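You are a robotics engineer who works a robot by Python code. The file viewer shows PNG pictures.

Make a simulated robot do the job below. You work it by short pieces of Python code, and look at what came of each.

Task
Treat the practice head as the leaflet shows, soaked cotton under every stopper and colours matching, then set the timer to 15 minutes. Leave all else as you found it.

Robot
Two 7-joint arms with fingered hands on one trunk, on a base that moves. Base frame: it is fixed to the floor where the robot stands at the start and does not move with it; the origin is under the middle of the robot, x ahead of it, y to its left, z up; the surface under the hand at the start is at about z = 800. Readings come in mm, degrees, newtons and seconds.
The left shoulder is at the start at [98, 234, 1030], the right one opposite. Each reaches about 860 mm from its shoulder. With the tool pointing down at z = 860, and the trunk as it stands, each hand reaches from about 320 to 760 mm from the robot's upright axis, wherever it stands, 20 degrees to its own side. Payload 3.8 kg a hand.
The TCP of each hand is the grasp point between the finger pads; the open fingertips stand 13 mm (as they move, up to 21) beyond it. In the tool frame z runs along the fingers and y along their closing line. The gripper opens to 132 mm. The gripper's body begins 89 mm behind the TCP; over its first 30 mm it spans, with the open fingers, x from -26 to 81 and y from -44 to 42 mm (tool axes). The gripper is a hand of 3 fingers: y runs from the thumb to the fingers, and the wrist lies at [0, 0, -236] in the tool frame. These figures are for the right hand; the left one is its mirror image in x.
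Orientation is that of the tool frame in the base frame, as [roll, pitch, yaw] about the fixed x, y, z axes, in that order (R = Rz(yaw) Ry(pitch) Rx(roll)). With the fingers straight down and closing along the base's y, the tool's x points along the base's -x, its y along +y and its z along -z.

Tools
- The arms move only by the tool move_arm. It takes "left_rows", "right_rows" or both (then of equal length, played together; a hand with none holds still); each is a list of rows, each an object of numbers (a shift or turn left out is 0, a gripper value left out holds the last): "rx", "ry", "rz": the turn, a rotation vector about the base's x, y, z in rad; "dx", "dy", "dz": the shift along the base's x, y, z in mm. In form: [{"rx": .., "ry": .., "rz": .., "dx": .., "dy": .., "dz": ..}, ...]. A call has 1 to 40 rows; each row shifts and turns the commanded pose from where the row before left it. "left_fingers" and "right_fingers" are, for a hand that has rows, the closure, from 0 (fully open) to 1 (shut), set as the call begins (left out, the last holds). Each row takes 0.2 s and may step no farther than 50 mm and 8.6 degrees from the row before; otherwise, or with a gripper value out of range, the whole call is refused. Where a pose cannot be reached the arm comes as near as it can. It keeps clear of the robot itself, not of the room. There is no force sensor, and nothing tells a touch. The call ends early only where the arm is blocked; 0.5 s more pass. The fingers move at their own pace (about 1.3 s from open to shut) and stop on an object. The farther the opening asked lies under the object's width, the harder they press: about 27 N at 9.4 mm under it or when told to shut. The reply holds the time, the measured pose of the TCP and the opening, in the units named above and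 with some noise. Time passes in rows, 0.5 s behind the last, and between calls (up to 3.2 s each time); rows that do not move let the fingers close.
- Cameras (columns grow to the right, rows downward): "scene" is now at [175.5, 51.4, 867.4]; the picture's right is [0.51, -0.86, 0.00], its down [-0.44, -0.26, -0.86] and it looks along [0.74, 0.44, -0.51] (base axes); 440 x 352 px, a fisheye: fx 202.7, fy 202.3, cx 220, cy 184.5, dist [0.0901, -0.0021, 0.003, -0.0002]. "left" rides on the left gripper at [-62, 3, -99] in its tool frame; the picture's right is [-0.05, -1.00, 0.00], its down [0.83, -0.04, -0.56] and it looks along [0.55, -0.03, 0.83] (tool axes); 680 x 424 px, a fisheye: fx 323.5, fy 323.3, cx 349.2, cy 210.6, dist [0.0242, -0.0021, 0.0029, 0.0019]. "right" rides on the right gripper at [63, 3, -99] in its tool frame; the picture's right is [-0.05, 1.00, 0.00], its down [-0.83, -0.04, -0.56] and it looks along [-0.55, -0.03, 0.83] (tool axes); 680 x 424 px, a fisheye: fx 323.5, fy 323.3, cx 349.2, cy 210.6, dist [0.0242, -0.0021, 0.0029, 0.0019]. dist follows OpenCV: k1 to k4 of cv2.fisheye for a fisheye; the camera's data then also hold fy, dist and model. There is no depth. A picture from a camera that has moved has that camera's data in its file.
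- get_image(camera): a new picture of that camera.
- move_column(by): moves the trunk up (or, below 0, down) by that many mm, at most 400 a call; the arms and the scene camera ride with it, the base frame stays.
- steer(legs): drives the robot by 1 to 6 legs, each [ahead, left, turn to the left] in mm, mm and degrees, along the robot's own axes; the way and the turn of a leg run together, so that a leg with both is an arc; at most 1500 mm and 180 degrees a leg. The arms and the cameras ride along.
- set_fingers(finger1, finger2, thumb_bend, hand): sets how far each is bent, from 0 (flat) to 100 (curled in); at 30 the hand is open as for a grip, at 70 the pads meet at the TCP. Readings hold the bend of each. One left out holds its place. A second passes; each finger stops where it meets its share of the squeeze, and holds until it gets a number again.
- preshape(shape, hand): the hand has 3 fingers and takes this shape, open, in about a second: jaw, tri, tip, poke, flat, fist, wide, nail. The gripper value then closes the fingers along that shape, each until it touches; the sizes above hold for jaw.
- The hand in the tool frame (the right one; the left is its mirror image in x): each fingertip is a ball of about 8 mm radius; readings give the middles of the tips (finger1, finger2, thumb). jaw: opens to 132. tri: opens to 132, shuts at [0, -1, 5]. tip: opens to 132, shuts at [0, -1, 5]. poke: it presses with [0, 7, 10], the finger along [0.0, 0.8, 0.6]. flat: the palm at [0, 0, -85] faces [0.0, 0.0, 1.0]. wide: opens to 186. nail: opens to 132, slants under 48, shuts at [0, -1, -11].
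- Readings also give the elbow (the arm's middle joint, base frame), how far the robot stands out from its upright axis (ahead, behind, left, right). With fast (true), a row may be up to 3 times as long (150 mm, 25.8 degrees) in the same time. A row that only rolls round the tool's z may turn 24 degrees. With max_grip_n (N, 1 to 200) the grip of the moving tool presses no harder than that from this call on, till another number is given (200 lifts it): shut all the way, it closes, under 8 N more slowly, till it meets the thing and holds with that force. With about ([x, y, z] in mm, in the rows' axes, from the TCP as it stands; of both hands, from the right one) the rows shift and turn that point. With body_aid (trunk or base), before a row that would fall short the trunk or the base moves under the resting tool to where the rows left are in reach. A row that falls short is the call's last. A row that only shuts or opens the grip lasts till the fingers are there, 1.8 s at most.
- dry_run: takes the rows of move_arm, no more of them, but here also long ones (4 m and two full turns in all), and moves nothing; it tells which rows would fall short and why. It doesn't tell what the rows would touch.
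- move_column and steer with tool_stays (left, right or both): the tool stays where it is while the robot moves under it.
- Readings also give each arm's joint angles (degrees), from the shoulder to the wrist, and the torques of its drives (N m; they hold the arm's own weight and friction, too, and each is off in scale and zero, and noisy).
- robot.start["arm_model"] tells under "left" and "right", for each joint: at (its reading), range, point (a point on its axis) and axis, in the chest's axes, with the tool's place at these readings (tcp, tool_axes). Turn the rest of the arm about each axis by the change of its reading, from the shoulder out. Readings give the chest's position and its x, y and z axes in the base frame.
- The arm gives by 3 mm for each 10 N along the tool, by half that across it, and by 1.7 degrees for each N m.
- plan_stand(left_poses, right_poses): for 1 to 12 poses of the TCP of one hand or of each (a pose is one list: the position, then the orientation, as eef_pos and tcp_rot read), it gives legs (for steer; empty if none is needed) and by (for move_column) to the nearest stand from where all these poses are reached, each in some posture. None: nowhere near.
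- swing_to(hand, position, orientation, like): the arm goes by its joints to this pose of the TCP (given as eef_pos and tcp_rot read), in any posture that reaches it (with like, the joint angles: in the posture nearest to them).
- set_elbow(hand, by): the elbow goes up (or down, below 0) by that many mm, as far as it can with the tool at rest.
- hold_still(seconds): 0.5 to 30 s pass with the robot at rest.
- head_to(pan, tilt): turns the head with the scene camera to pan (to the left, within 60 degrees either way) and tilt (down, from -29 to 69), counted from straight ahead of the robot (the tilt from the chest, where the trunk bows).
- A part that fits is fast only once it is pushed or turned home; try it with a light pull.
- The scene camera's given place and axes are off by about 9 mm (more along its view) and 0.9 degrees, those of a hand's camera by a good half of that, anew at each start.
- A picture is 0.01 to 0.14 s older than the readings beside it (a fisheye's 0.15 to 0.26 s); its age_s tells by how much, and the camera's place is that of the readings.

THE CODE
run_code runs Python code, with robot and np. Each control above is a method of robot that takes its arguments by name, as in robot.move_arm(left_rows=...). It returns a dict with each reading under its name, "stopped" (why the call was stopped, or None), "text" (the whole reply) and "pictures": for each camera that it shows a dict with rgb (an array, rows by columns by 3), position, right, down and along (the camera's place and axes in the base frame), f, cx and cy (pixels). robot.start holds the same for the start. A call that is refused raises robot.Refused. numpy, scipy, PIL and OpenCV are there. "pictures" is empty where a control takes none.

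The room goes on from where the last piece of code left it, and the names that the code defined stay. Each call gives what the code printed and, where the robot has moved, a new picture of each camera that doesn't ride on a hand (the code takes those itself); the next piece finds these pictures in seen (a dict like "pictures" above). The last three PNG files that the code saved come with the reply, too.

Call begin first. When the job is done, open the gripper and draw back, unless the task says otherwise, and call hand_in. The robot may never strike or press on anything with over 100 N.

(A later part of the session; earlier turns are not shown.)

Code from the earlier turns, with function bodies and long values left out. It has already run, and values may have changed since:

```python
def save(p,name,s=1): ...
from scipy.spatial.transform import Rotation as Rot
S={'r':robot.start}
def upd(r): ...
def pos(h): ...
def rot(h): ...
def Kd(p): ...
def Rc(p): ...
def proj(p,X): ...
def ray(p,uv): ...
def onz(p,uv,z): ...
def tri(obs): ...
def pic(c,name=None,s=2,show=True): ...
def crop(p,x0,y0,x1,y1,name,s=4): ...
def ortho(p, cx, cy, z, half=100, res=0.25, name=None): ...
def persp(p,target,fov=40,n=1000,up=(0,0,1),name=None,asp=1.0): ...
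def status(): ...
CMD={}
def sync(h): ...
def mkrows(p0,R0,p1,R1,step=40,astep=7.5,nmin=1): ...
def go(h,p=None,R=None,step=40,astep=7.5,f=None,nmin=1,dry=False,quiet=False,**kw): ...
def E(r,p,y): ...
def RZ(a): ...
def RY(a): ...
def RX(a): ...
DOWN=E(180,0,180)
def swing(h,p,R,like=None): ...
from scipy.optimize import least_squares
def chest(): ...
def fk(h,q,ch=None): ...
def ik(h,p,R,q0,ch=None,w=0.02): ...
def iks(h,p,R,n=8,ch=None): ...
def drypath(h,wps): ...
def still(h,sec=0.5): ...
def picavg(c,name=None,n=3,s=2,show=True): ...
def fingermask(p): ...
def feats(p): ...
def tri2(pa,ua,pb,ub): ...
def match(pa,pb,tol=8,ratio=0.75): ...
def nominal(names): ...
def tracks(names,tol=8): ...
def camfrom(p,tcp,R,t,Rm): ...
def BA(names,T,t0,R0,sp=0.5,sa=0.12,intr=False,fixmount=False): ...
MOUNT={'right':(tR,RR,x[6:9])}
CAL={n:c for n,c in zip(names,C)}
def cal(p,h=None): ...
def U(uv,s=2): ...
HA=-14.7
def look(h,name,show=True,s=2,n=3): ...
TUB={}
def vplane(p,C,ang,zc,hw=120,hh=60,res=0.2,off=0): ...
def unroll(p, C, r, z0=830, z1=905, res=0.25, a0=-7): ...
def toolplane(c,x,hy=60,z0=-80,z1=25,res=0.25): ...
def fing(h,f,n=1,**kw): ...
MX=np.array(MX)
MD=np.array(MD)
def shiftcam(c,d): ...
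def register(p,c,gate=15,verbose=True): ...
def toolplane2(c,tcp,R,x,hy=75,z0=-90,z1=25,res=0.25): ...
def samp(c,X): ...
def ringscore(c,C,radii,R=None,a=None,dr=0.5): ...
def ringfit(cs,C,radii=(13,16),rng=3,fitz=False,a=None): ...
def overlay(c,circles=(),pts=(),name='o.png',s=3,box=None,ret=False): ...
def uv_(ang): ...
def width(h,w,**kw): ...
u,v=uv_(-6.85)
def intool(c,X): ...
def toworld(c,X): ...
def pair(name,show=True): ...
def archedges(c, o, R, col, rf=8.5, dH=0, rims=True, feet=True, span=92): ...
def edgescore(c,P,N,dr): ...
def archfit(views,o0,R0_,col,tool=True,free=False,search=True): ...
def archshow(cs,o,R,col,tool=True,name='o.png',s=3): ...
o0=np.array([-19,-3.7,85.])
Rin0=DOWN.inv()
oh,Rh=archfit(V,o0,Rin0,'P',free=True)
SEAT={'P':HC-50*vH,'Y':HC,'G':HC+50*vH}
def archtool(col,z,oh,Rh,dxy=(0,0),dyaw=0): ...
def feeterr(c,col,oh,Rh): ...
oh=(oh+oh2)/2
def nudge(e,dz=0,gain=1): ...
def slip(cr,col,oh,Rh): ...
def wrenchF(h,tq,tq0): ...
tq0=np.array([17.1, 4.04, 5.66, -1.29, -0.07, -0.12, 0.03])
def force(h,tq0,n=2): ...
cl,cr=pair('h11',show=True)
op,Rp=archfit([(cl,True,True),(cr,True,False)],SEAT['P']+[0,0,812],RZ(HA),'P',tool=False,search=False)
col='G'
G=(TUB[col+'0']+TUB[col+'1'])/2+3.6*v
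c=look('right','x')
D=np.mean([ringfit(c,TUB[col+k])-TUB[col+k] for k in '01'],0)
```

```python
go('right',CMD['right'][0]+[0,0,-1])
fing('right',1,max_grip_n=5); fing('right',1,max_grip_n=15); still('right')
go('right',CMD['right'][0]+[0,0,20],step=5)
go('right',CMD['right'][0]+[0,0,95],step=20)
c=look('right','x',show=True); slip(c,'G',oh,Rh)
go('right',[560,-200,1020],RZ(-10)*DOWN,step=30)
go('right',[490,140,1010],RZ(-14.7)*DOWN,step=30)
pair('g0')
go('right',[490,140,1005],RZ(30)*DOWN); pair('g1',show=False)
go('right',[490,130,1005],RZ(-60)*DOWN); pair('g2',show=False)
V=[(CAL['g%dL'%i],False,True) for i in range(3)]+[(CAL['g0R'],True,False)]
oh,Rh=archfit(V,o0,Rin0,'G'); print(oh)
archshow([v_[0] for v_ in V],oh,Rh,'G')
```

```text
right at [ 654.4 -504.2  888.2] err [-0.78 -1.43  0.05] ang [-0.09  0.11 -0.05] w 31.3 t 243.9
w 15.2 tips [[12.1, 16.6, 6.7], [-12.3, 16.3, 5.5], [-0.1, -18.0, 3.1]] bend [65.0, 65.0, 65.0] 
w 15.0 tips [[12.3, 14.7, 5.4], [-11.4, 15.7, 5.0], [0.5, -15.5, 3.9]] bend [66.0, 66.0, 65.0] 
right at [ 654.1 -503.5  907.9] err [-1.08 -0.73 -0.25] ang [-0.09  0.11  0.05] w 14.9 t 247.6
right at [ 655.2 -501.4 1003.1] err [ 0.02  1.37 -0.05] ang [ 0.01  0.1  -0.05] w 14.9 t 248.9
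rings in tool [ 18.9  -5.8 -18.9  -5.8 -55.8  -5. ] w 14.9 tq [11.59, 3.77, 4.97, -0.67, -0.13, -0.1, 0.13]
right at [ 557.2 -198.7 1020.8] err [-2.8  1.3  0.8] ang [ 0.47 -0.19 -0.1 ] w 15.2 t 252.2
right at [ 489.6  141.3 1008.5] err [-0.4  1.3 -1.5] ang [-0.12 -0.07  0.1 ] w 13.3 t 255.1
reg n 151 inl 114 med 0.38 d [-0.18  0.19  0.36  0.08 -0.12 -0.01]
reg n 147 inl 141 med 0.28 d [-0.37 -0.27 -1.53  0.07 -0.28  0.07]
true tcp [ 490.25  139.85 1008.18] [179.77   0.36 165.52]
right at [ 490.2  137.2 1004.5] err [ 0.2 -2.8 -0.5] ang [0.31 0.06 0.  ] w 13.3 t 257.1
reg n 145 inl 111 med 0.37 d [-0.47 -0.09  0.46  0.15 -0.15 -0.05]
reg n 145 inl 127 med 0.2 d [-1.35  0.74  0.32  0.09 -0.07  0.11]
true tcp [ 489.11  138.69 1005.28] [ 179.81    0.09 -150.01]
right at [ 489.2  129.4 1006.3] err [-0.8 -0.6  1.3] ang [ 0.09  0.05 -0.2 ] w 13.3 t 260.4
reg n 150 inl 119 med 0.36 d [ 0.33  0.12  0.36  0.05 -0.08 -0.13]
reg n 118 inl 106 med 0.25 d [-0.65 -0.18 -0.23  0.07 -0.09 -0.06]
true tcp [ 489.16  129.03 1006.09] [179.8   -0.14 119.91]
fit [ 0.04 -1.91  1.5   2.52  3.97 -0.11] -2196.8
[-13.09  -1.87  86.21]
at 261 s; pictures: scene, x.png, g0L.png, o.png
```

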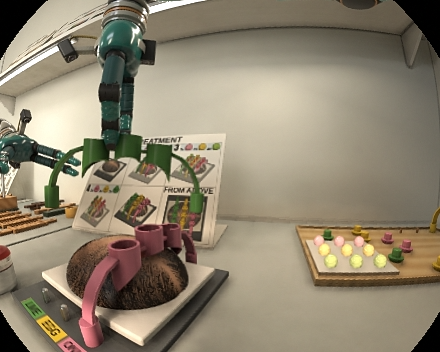

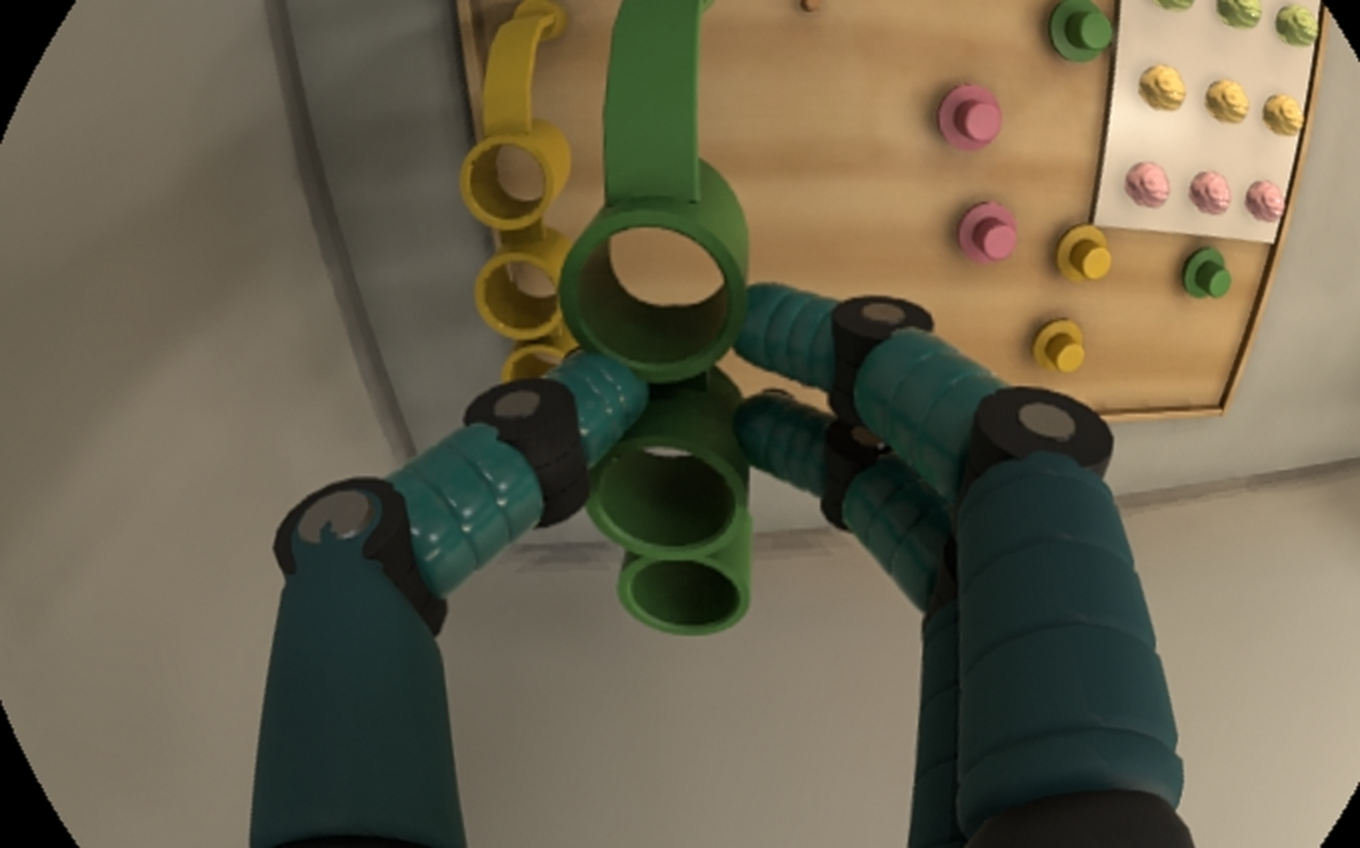

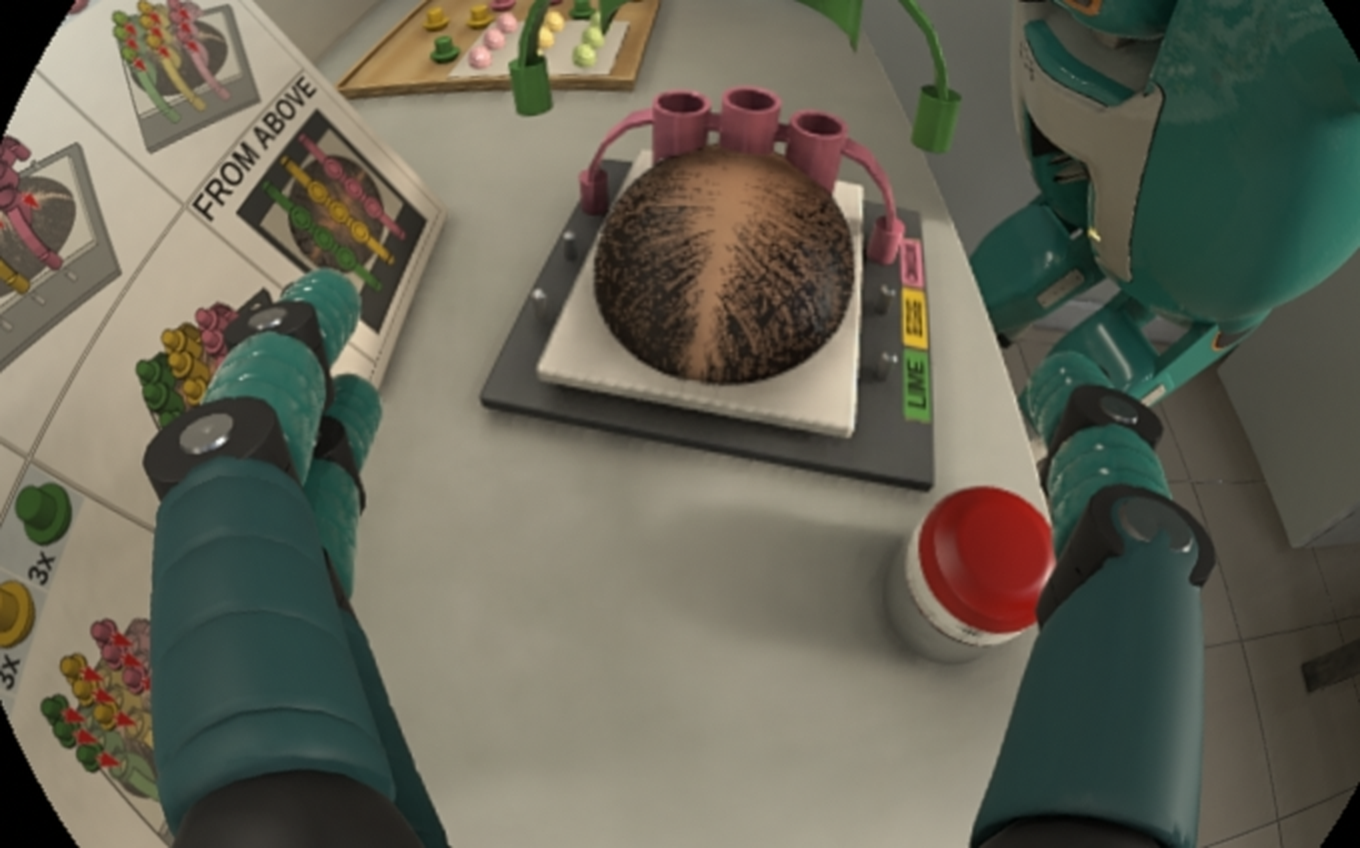

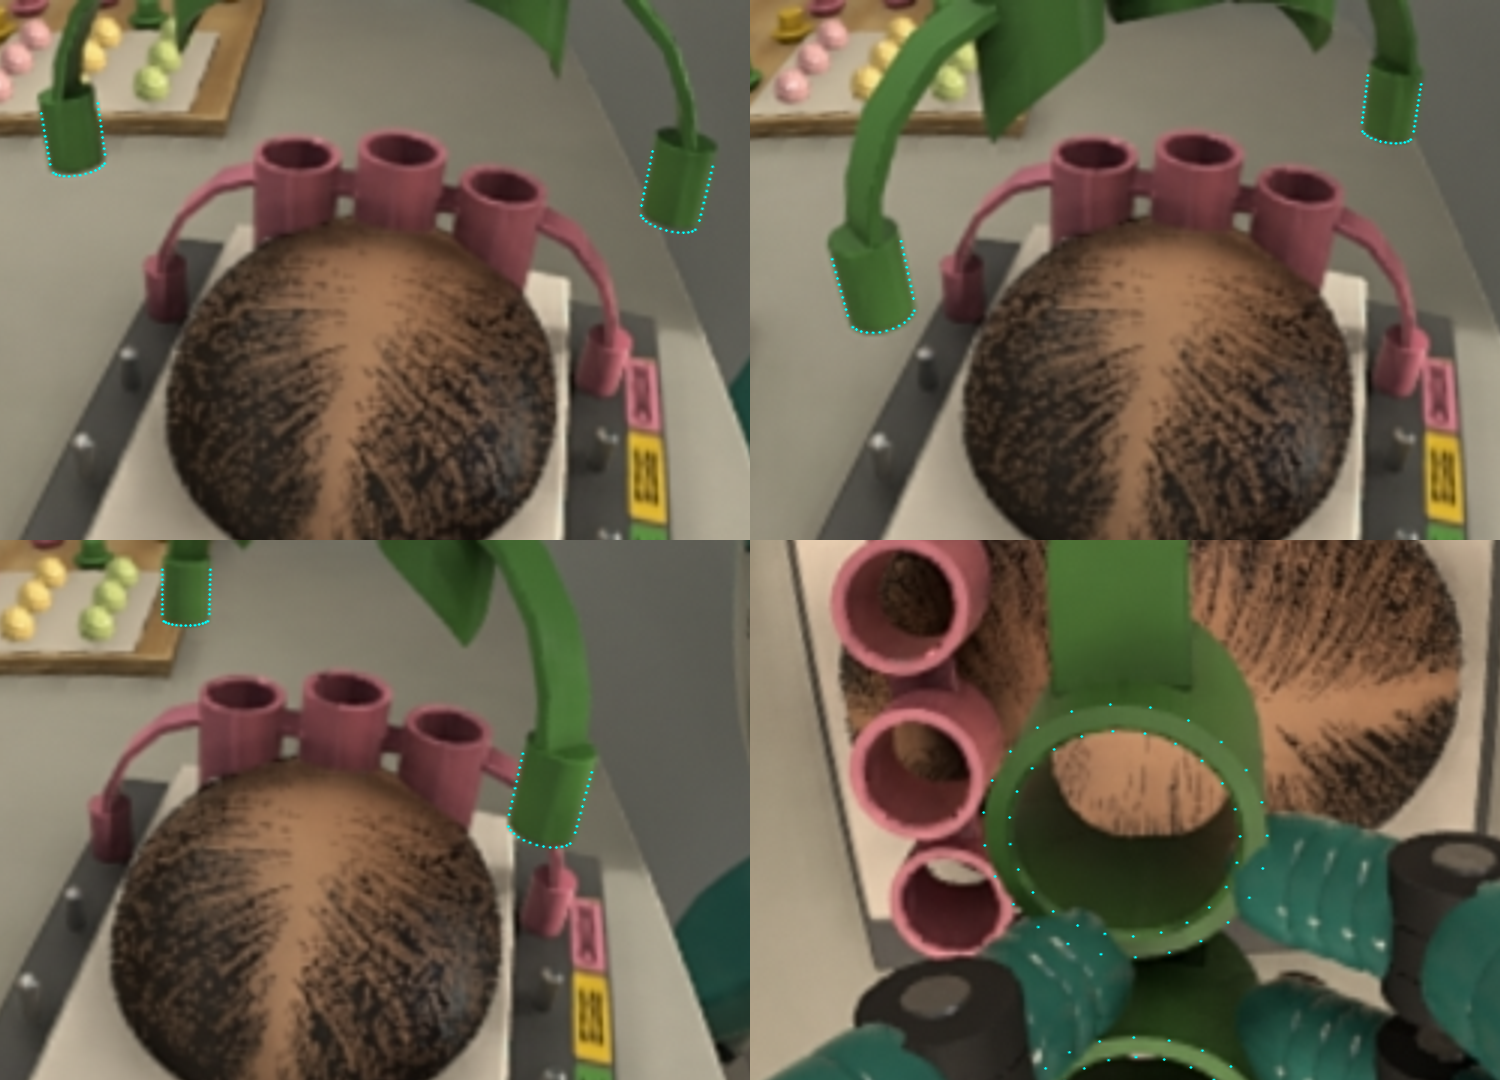

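```python
P,R=archtool('G',915,oh,Rh); go('right',P,R)
P,R=archtool('G',838,oh,Rh); go('right',P,R,step=15)
cl,cr=pair('g3'); e=feeterr(cr,'G',oh,Rh); slip(cr,'G',oh,Rh)
o2,R2=archfit([(cl,False,True),(cr,True,False)],oh,Rh,'G',search=False); feeterr(cr,'G',o2,R2)
archshow([cl,cr],oh,Rh,'G')
tq0=np.array(S['r']['right_joint torques'])
```

```text
right at [ 490.3  185.  1000.9] err [-0.1  -0.84  0.96] ang [ 0.02 -0.05 -0.08] w 13.3 t 262.8
right at [491.2 183.9 922.7] err [ 0.8  -1.94 -0.24] ang [-0.01 -0.14 -0.18] w 13.3 t 264.4
reg n 145 inl 117 med 0.35 d [ 0.34 -0.08  0.56  0.13 -0.07 -0.12]
reg n 156 inl 147 med 0.27 d [ 0.04 -0.49  2.93  0.07  0.31  0.05]
true tcp [490.58 184.22 925.76] [-177.47    3.74  165.47]
feet err (along, across, z): near [  0.26  -1.38 841.09] far [  0.26  -1.75 840.4 ]
rings in tool [ 19.2  -5.3 -19.1  -5.9 -56.1  -5.5] w 13.3 tq [17.65, 5.76, 4.5, -1.03, -0.17, -0.18, 0.11]
fit [-0.39 -0.05  0.96  0.43 -0.16 -0.12] -1273.0
feet err (along, across, z): near [  0.94  -0.64 839.91] far [  0.94  -1.4  839.72]
at 265 s; pictures: scene, g3L.png, o.png
```

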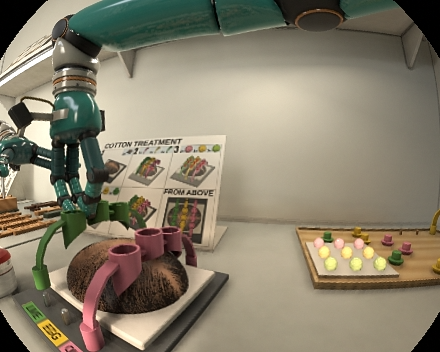

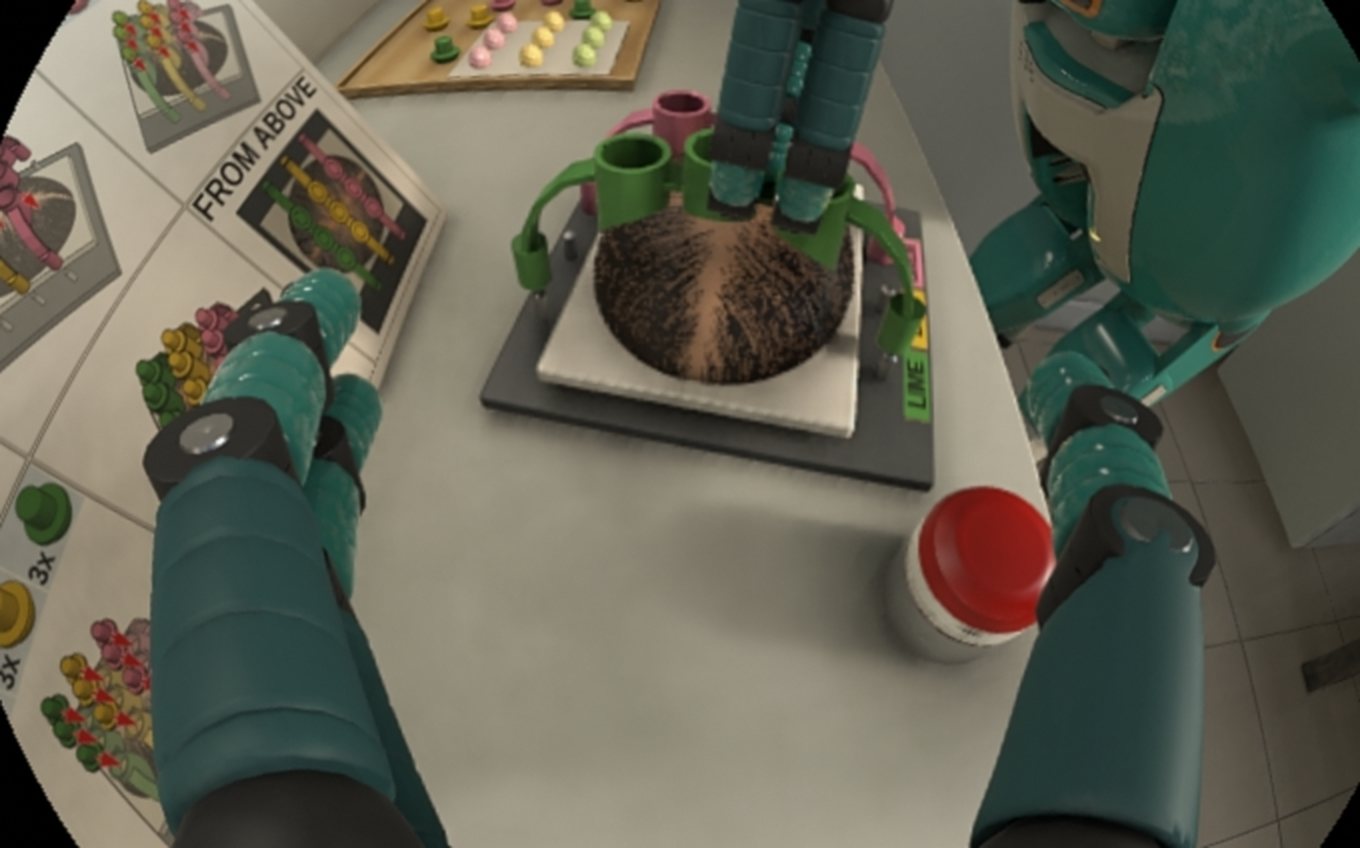

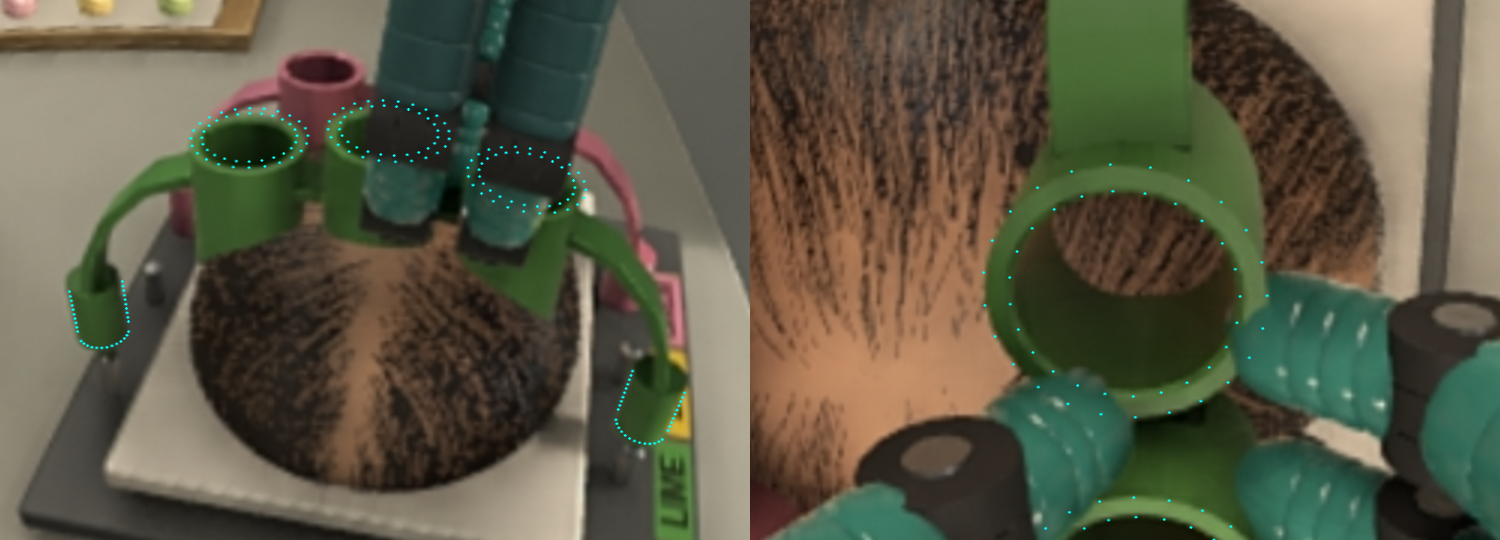

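```python
def register(p,c,gate=8,verbose=True,sp=0.6,sa=0.1):
    kp,des=feats(p); uv=proj(c,MX)
    D=np.sqrt(np.maximum((des**2).sum(1)[:,None]+(MD**2).sum(1)[None]-2*des@MD.T,0))
    near=np.linalg.norm(kp[:,None]-uv[None],axis=2)<gate
    D[~near]=1e9; j=D.argmin(1); ok=D[np.arange(len(j)),j]<230
    X=MX[j[ok]];u_=kp[ok]; d=np.zeros(6)
    if ok.sum()<10: print('few features'); return dict(c),d
    for sc in (3,1,0.4):
        def f(d):
            r=proj(shiftcam(c,d),X)-u_; nr=np.linalg.norm(r,axis=1,keepdims=True)/sc+1e-9
            return np.r_[(r*np.sqrt(np.log1p(nr**2))/nr).ravel()/0.7,d[:3]/sp,d[3:]/sa]
        d=least_squares(f,d).x
    e=np.linalg.norm(proj(shiftcam(c,d),X)-u_,axis=1)
    if verbose: print('reg n',ok.sum(),'inl',(e<1).sum(),'med',np.round(np.median(e[e<1]),2),'d',d)
    return shiftcam(c,d),d
def rightreg(name='x',show=False):
    still('right'); pr=picavg('right',name,show=show); cr,d=register(pr,cal(pr),verbose=False)
    t,Rm,_=MOUNT['right']; R=Rot.from_matrix(Rc(cr).T)*Rm.inv(); cr['tcp']=cr['position']-R.apply(t); cr['R']=R; cr['cam']='right'; CAL[name]=cr
    return cr
def seat(col,oh,Rh):
    cr=rightreg(); e=feeterr(cr,col,oh,Rh)
    for i in range(4):
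        nudge(e,max(-4,min(0,832.5-e[:,2].mean())),0.8); cr=rightreg(); e=feeterr(cr,col,oh,Rh)
        if np.abs(e[:,:2]).max()<0.8 and e[:,2].mean()<834: break
    tq=np.array(S['r']['right_joint torques']); z=e[:,2].mean()
    for i in range(6):
        go('right',CMD['right'][0]+[0,0,-2.5],step=1.3); F=force('right',tq); print('F',F)
        if F[2]>8: break
    cr=rightreg(); e=feeterr(cr,col,oh,Rh); slip(cr,col,oh,Rh); return tq,e
tq0,e=seat('G',oh,Rh)
cl,cr=pair('g4'); archshow([cl,cr],oh,Rh,'G')
```

```text
feet err (along, across, z): near [  1.01  -0.86 838.87] far [  1.    -1.47 839.44]
right at [489.1 184.6 919.5] err [-0.76 -2.34  0.56] ang [ 0.02 -0.05 -0.33] w 13.3 t 266.1
feet err (along, across, z): near [ -0.48  -0.52 834.84] far [ -0.48  -0.94 835.24]
right at [490.2 185.6 918.4] err [-0.18 -1.81  2.  ] ang [-0.15  0.1   0.15] w 13.2 t 267.1
feet err (along, across, z): near [ -0.88  -0.29 833.16] far [ -0.88   0.87 833.22]
right at [491.6 187.  916.3] err [ 0.6  -0.01  0.59] ang [ 0.02 -0.05 -0.05] w 13.2 t 268.1
feet err (along, across, z): near [ -0.22   1.38 831.85] far [ -0.22   0.62 831.97]
right at [491.5 187.  916.3] err [0.53 0.8  0.59] ang [ 0.02 -0.05 -0.34] w 13.2 t 268.9
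feet err (along, across, z): near [ -0.22   1.41 831.86] far [ -0.22   0.64 831.99]
right at [489.3 185.7 914.8] err [-1.67 -0.5   1.59] ang [ 0.02 -0.05 -0.34] w 13.2 t 270.1
F [ 0.09 -0.04  0.3 ]
right at [489.7 186.2 912. ] err [-1.27  0.    1.29] ang [ 0.02 -0.05 -0.34] w 13.3 t 271.8
F [0.22 0.38 0.61]
right at [491.4 186.5 909.5] err [0.43 0.3  1.29] ang [ 0.02 -0.05 -0.34] w 13.3 t 273.5
F [-0.15  0.03  0.6 ]
right at [490.4 186.  907.6] err [-0.57 -0.2   1.89] ang [ 0.02 -0.05 -0.34] w 13.2 t 275.1
F [-0.36  0.37  0.79]
right at [490.8 185.5 906.1] err [-0.17 -0.7   2.89] ang [ 0.02 -0.05 -0.34] w 13.2 t 276.8
F [-0.06 -0.38  0.31]
right at [490.5 184.6 902.7] err [-0.47 -1.6   1.99] ang [ 0.02 -0.05 -0.34] w 13.2 t 278.4
F [0.13 0.17 0.07]
feet err (along, across, z): near [  0.83  -0.43 817.93] far [  0.83  -0.84 818.14]
rings in tool [ 19.2  -5.3 -19.2  -5.9 -55.9  -5.4] w 13.2 tq [17.69, 5.89, 4.4, -0.41, -0.19, -0.18, 0.13]
reg n 140 inl 113 med 0.41 d [ 0.08  0.05  0.22  0.08 -0.1  -0.11]
reg n 101 inl 99 med 0.35 d [ 0.5   0.44  0.3  -0.   -0.08  0.05]
true tcp [491.03 185.08 902.91] [-177.48    4.02  165.45]
at 280 s; pictures: scene, g4L.png, o.png
```

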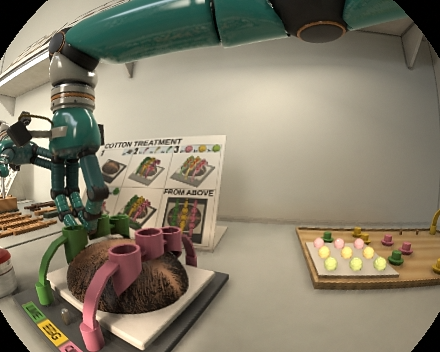

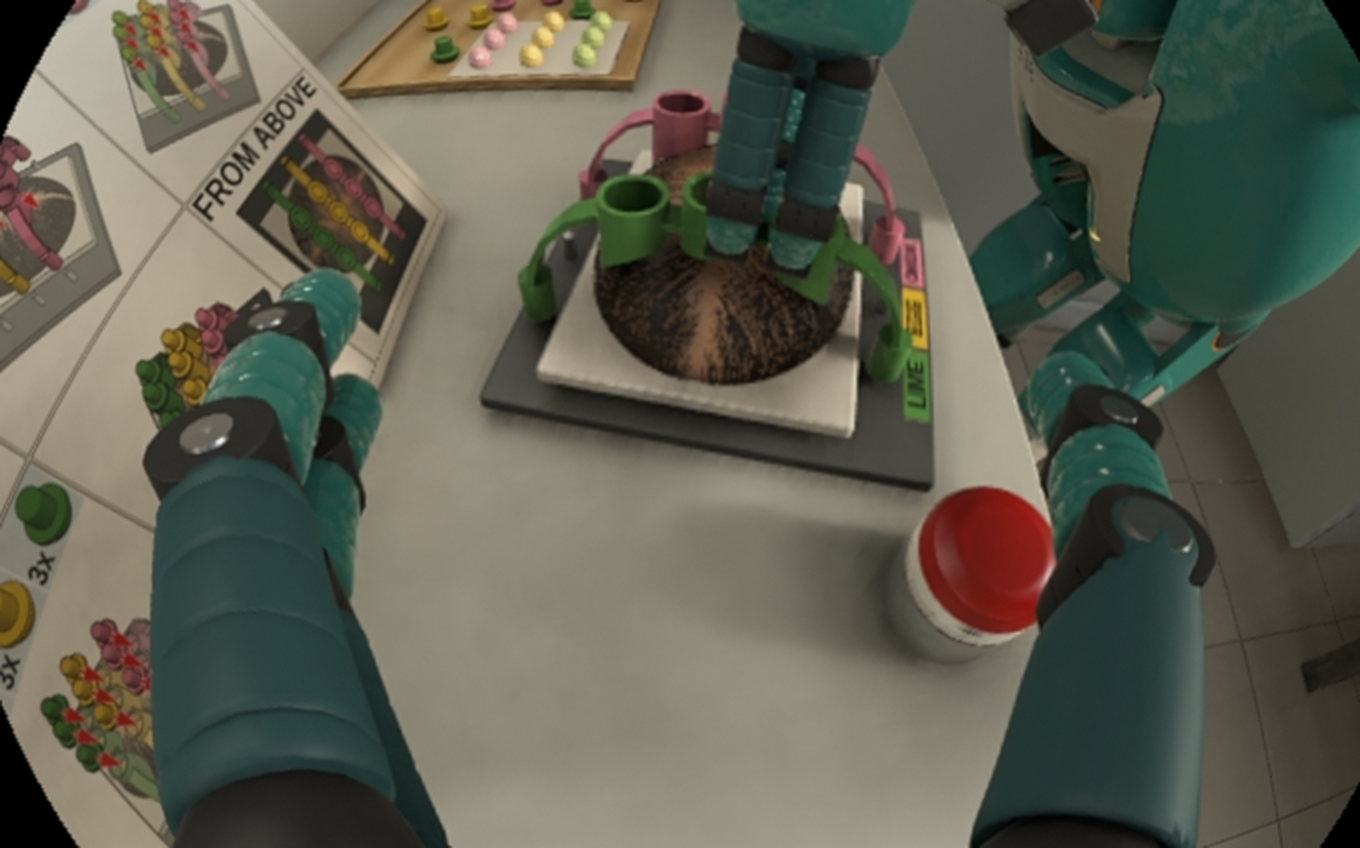

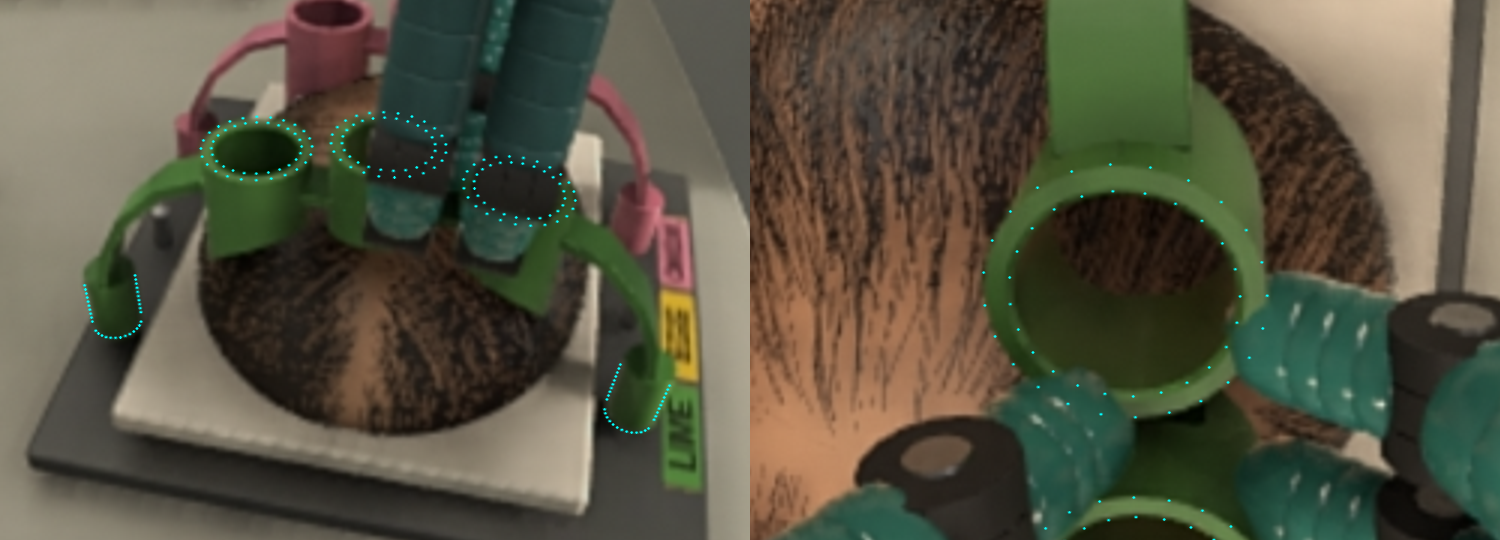

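```python
for i in range(7):
    go('right',CMD['right'][0]+[0,0,-2],step=1); F=force('right',tq0); print(F)
    if F[2]>9: break
cr=rightreg(); e=feeterr(cr,'G',oh,Rh)
go('right',CMD['right'][0]+[0,0,3],step=2)
width('right',30)
go('right',CMD['right'][0]+[0,0,32],step=10)
go('right',[490,130,975],RZ(HA)*DOWN,step=20,f=0.3)
cl,cr=pair('g5',show=False); save(cr,'r.png',2)
ARCH={}
for col in 'PG':
    op,Rp=archfit([(cl,True,True),(cr,True,False)],SEAT[col]+[0,0,812],RZ(HA),col,tool=False,search=False); print(op,op-SEAT[col],Rp.as_euler('xyz',degrees=True)); ARCH[col]=(op,Rp)
archshow([cl,cr],op,Rp,'G',tool=False)
```

```text
right at [490.3 185.8 900.7] err [-0.67 -0.4   1.99] ang [ 0.02 -0.05 -0.34] w 13.2 t 281.1
[ 0.42  0.26 -0.01]
right at [489.7 184.7 898.2] err [-1.27 -1.5   1.49] ang [ 0.02 -0.05 -0.24] w 13.2 t 282.8
[-0.19  0.85  0.62]
right at [490.3 185.7 898.5] err [-0.67 -0.5   3.79] ang [ 0.02 -0.05 -0.34] w 13.3 t 284.4
[ 0.71 -0.06  3.02]
right at [490.5 185.9 898.2] err [-0.47 -0.3   5.49] ang [ 0.02 -0.05 -0.24] w 13.6 t 286.1
[-1.04 -0.64  7.2 ]
right at [490.8 186.  898. ] err [-0.17 -0.2   7.29] ang [ 0.02 -0.05 -0.34] w 13.7 t 287.6
[-1.1  -0.76  9.68]
feet err (along, across, z): near [  1.01  -0.06 811.59] far [  1.01  -0.58 812.09]
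right at [491.3 185.4 896.2] err [ 0.33 -0.8   2.49] ang [ 0.02 -0.05 -0.34] w 13.7 t 289.6
w 30.7 tips [[12.4, 22.4, 5.3], [-12.1, 22.8, 4.0], [0.6, -25.6, 5.4]] bend [61.0, 61.0, 61.0] 
right at [491.6 184.9 927.7] err [ 0.63 -1.3   1.99] ang [ 0.02 -0.05 -0.34] w 31.3 t 292.0
right at [490.2 129.2 977.6] err [ 0.2 -0.8  2.6] ang [ 0.39 -0.1   0.  ] w 90.8 t 293.2
reg n 139 inl 113 med 0.39 d [ 0.11  0.06  0.05  0.06 -0.1  -0.07]
reg n 161 inl 150 med 0.27 d [-0.26 -0.   -0.12  0.05  0.02 -0.02]
true tcp [489.52 129.98 976.41] [179.86   0.02 165.38]
fit [ 0.55 -0.63 -0.28  0.69 -0.12  0.02] -2408.2
[482.99  79.2  811.73] [  0.98   0.31 811.73] [  0.69  -0.12 -14.68]
fit [ 0.41 -0.54 -0.11  0.    0.03 -0.11] -2243.5
[507.75 175.09 811.89] [  0.36  -0.52 811.89] [  0.     0.03 -14.81]
at 294 s; pictures: scene, r.png, o.png
```

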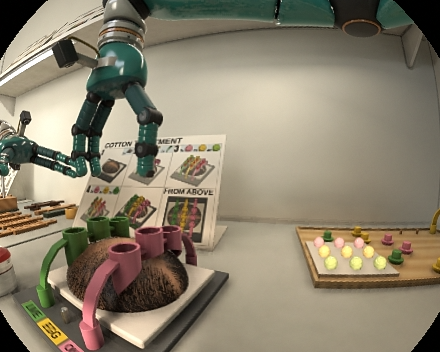

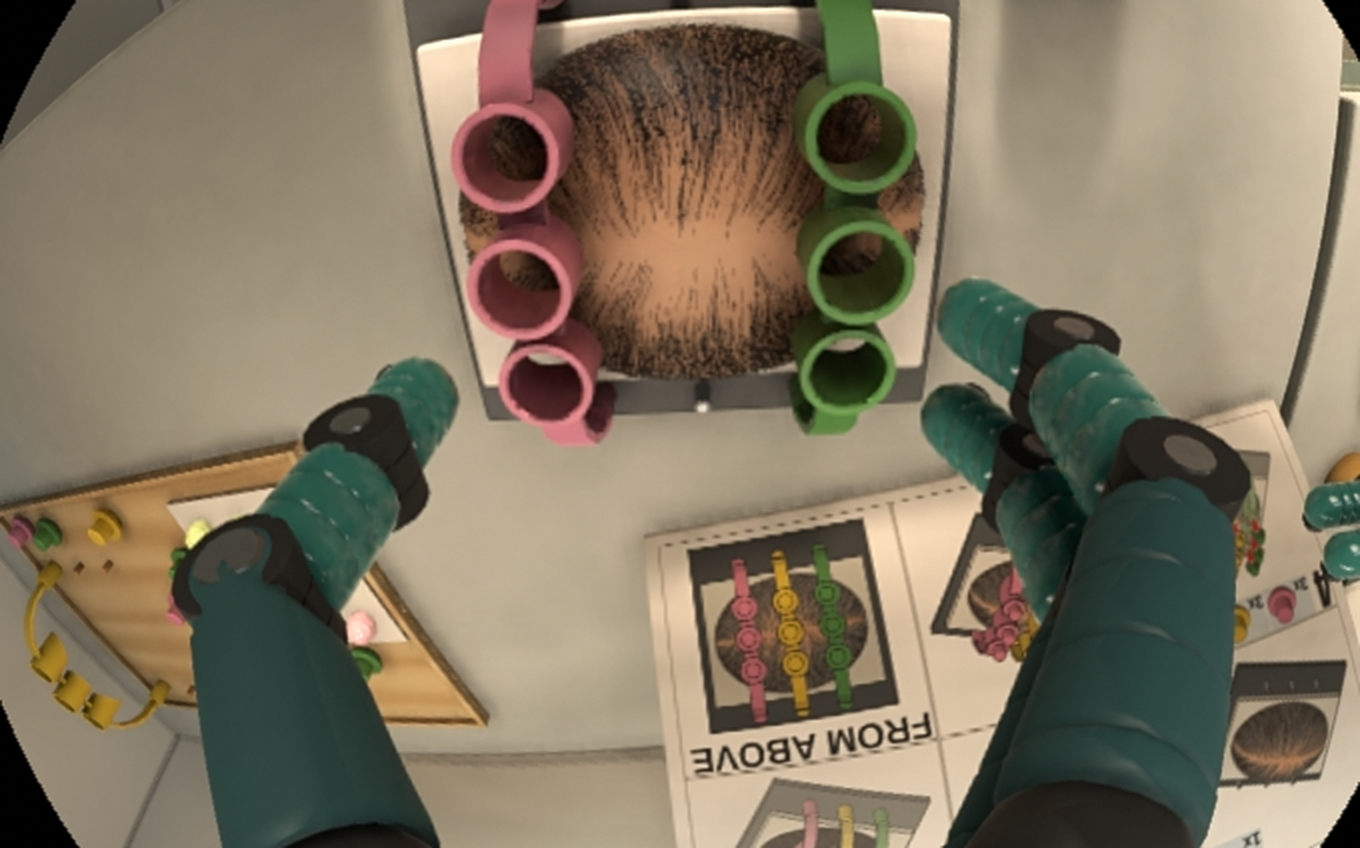

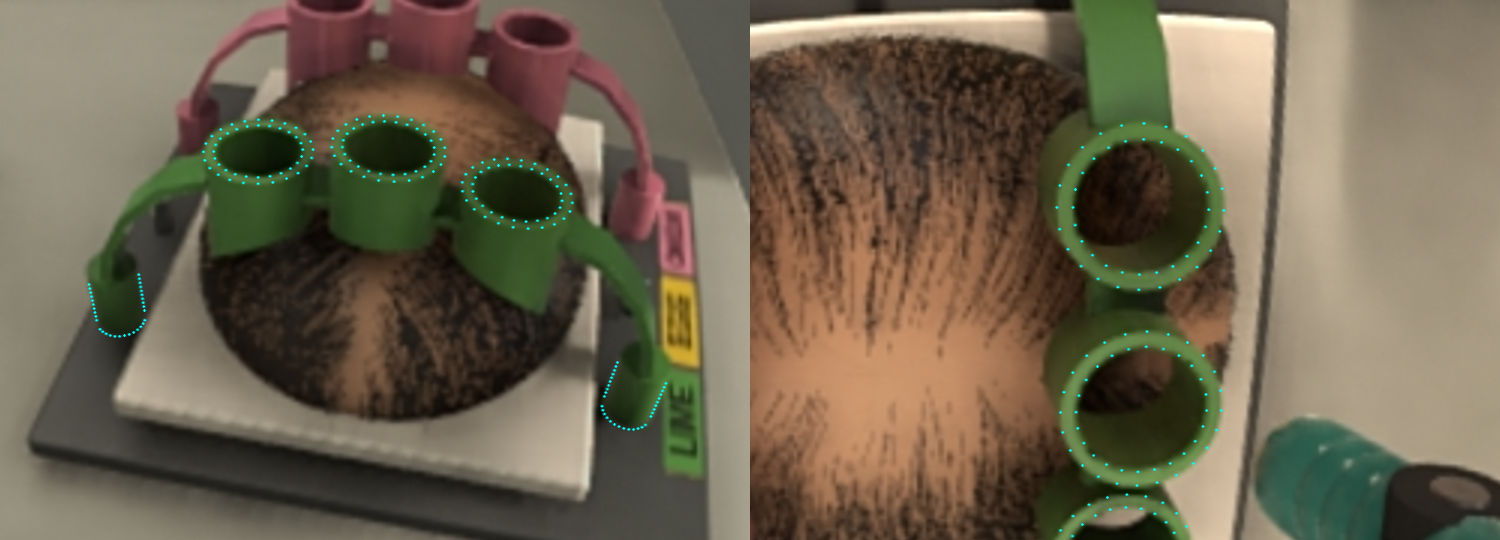

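```python
CMD['right'][0]=CMD['right'][0]+[0,-0.6,1.0]
go('right',[540,-100,1010],RZ(-10)*DOWN)
col='Y'
G=TUB['Y1']-1.1*v; G[2]=TUB['Y1'][2]-0.3
go('right',G+[0,60,70],RZ(-6.9)*DOWN,f=1-42/132); print(S['r']['right_elbow'])
go('right',G+[0,0,60],step=20); print(S['r']['right_elbow'])
assert S['r']['right_elbow'][1]>-590
go('right',G+[0,0,28],step=20); print(S['r']['right_elbow'])
c=look('right','x',show=False)
D=np.mean([ringfit(c,TUB[col+k])-TUB[col+k] for k in '01'],0); print(D, c['tcp']-G)
go('right',G+D,step=10)
c=look('right','x'); D=np.mean([ringfit(c,TUB[col+k])-TUB[col+k] for k in '01'],0)
print('off',c['tcp']-G-D,S['r']['right_fingertips'],S['r']['right_elbow'],S['r']['stands out'])
```

```text
right at [ 539.  -101.7 1011.4] err [-1.  -1.7  1.4] ang [ 0.3  -0.05  0.2 ] w 90.9 t 295.4
right at [ 666.5 -505.9  974.7] err [-0.66  0.19  0.66] ang [ 0.12  0.19 -0.3 ] w 42.6 t 298.0
[376.2, -541.5, 1159.6]
right at [ 667.3 -565.3  965.3] err [0.14 0.79 1.26] ang [ 0.02  0.2  -0.3 ] w 42.6 t 299.1
[375.6, -543.0, 1149.1]
right at [ 668.  -567.   933.8] err [ 0.84 -0.91  1.76] ang [ 0.02  0.2  -0.3 ] w 42.6 t 300.1
[369.7, -547.8, 1145.5]
[-0.11 -0.37  0.  ] [ 0.42 -0.48 29.35]
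right at [ 667.1 -566.   904.3] err [0.04 0.46 0.26] ang [ 0.02  0.2  -0.3 ] w 42.6 t 301.5
off [ 0.85 -1.31  0.82] [[12.3, 29.5, 5.2], [-12.6, 29.4, 5.2], [0.3, -29.6, 4.1]] [369.9, -551.8, 1136.3] [617.0, 280.0, 598.0, 645.0]
at 302 s; pictures: scene, x.png
```

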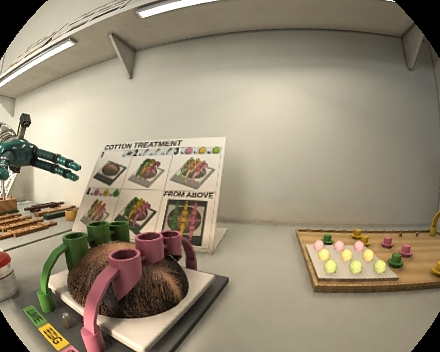

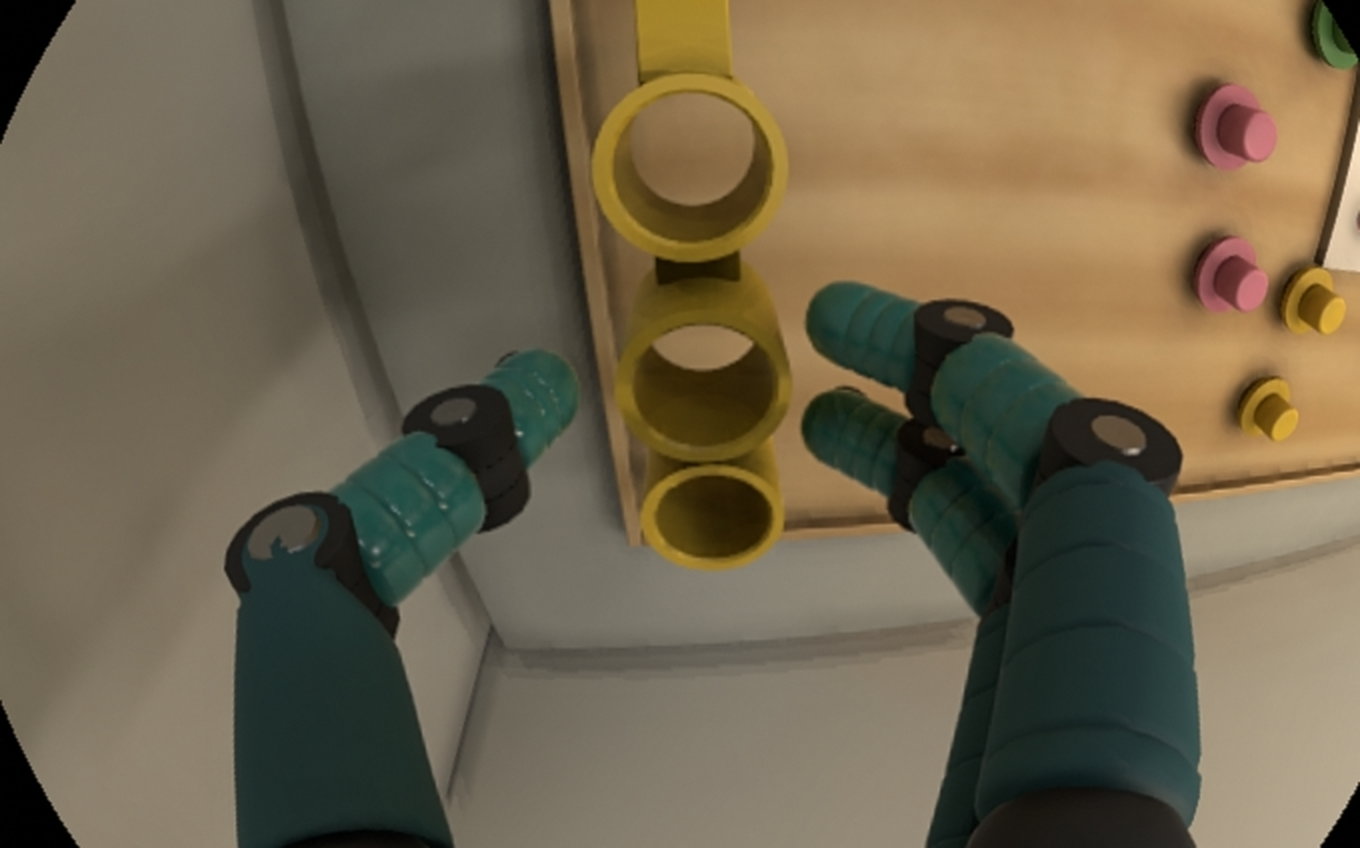

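```python
go('right',CMD['right'][0]+[-0.5,1.0,-1])
fing('right',1,max_grip_n=5); fing('right',1,max_grip_n=18); still('right')
go('right',CMD['right'][0]+[0,0,20],step=5)
go('right',CMD['right'][0]+[0,20,95],step=20); print(S['r']['right_elbow'])
c=look('right','x',show=True)
go('right',[560,-200,1030],RZ(-10)*DOWN,step=20)
go('right',[500,130,1025],RZ(-14.7)*DOWN,step=20)
go('left',[530,330,1000],step=30)
pair('y0')
go('right',[500,140,1025],RZ(30)*DOWN,astep=5); pair('y1',show=False)
go('right',[500,130,1025],RZ(-60)*DOWN,astep=5); pair('y2',show=False)
V=[(CAL['y%dL'%i],False,True) for i in range(3)]+[(CAL['y0R'],True,False)]
oh,Rh=archfit(V,np.array([0,1,99.]),Rin0,'Y'); print(oh)
archshow([v_[0] for v_ in V],oh,Rh,'Y')
```

```text
right at [ 668.6 -565.2  904.3] err [2.04 0.26 1.26] ang [ 0.01  0.1  -0.3 ] w 42.6 t 302.4
w 25.5 tips [[12.4, 21.6, 4.8], [-11.8, 21.5, 4.8], [0.3, -19.9, 3.6]] bend [62.0, 62.0, 63.0] 
w 24.9 tips [[12.0, 21.0, 4.9], [-11.7, 20.3, 5.3], [0.0, -19.6, 4.1]] bend [62.0, 63.0, 63.0] 
right at [ 667.  -563.7  923.5] err [0.44 1.76 0.46] ang [-0.19  0.12 -0.3 ] w 24.9 t 306.1
right at [ 666.6 -544.2 1018.4] err [0.04 1.26 0.36] ang [-0.09  0.11 -0.4 ] w 24.9 t 307.6
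[382.4, -532.8, 1165.7]
right at [ 560.4 -200.4 1028.3] err [ 0.4 -0.4 -1.7] ang [-0.06  0.21  0.2 ] w 24.2 t 312.3
right at [ 500.5  131.  1025.3] err [0.5 1.  0.3] ang [-0.   0.  -0.2] w 24.1 t 316.1
left at [ 530.9  330.8 1002.2] err [0.9 0.8 2.2] ang [-0.09  0.16  0.33] w 131.8 t 316.8
reg n 138 inl 110 med 0.38 d [-0.23  0.42  0.21  0.06 -0.06 -0.07]
reg n 148 inl 143 med 0.25 d [-0.2  -0.63  0.05 -0.04  0.01 -0.09]
true tcp [ 501.04  131.29 1025.52] [179.81  -0.05 165.03]
right at [ 500.2  142.  1024.1] err [ 0.2  2.  -0.9] ang [-0.05  0.09  0.  ] w 23.8 t 319.5
reg n 133 inl 110 med 0.41 d [-0.18  0.53  0.23  0.06 -0.06 -0.05]
reg n 141 inl 126 med 0.26 d [-0.77 -0.35  0.84  0.06  0.01  0.04]
true tcp [ 500.87  141.28 1024.62] [ 179.82   -0.18 -150.1 ]
right at [ 501.5  128.9 1025.3] err [ 1.5 -1.1  0.3] ang [-0.04 -0.14 -0.1 ] w 23.7 t 324.0
reg n 131 inl 111 med 0.37 d [-0.11  0.58  0.27  0.04 -0.06 -0.01]
reg n 97 inl 85 med 0.24 d [-0.35  0.43  0.41  0.1   0.02 -0.04]
true tcp [ 501.2   130.2  1024.84] [179.88  -0.03 119.98]
fit [ 2.22  1.39 -3.16 -0.53  0.68 -2.77] -2408.4
[ 3.27  1.65 95.83]
at 324 s; pictures: scene, x.png, y0L.png, o.png
```

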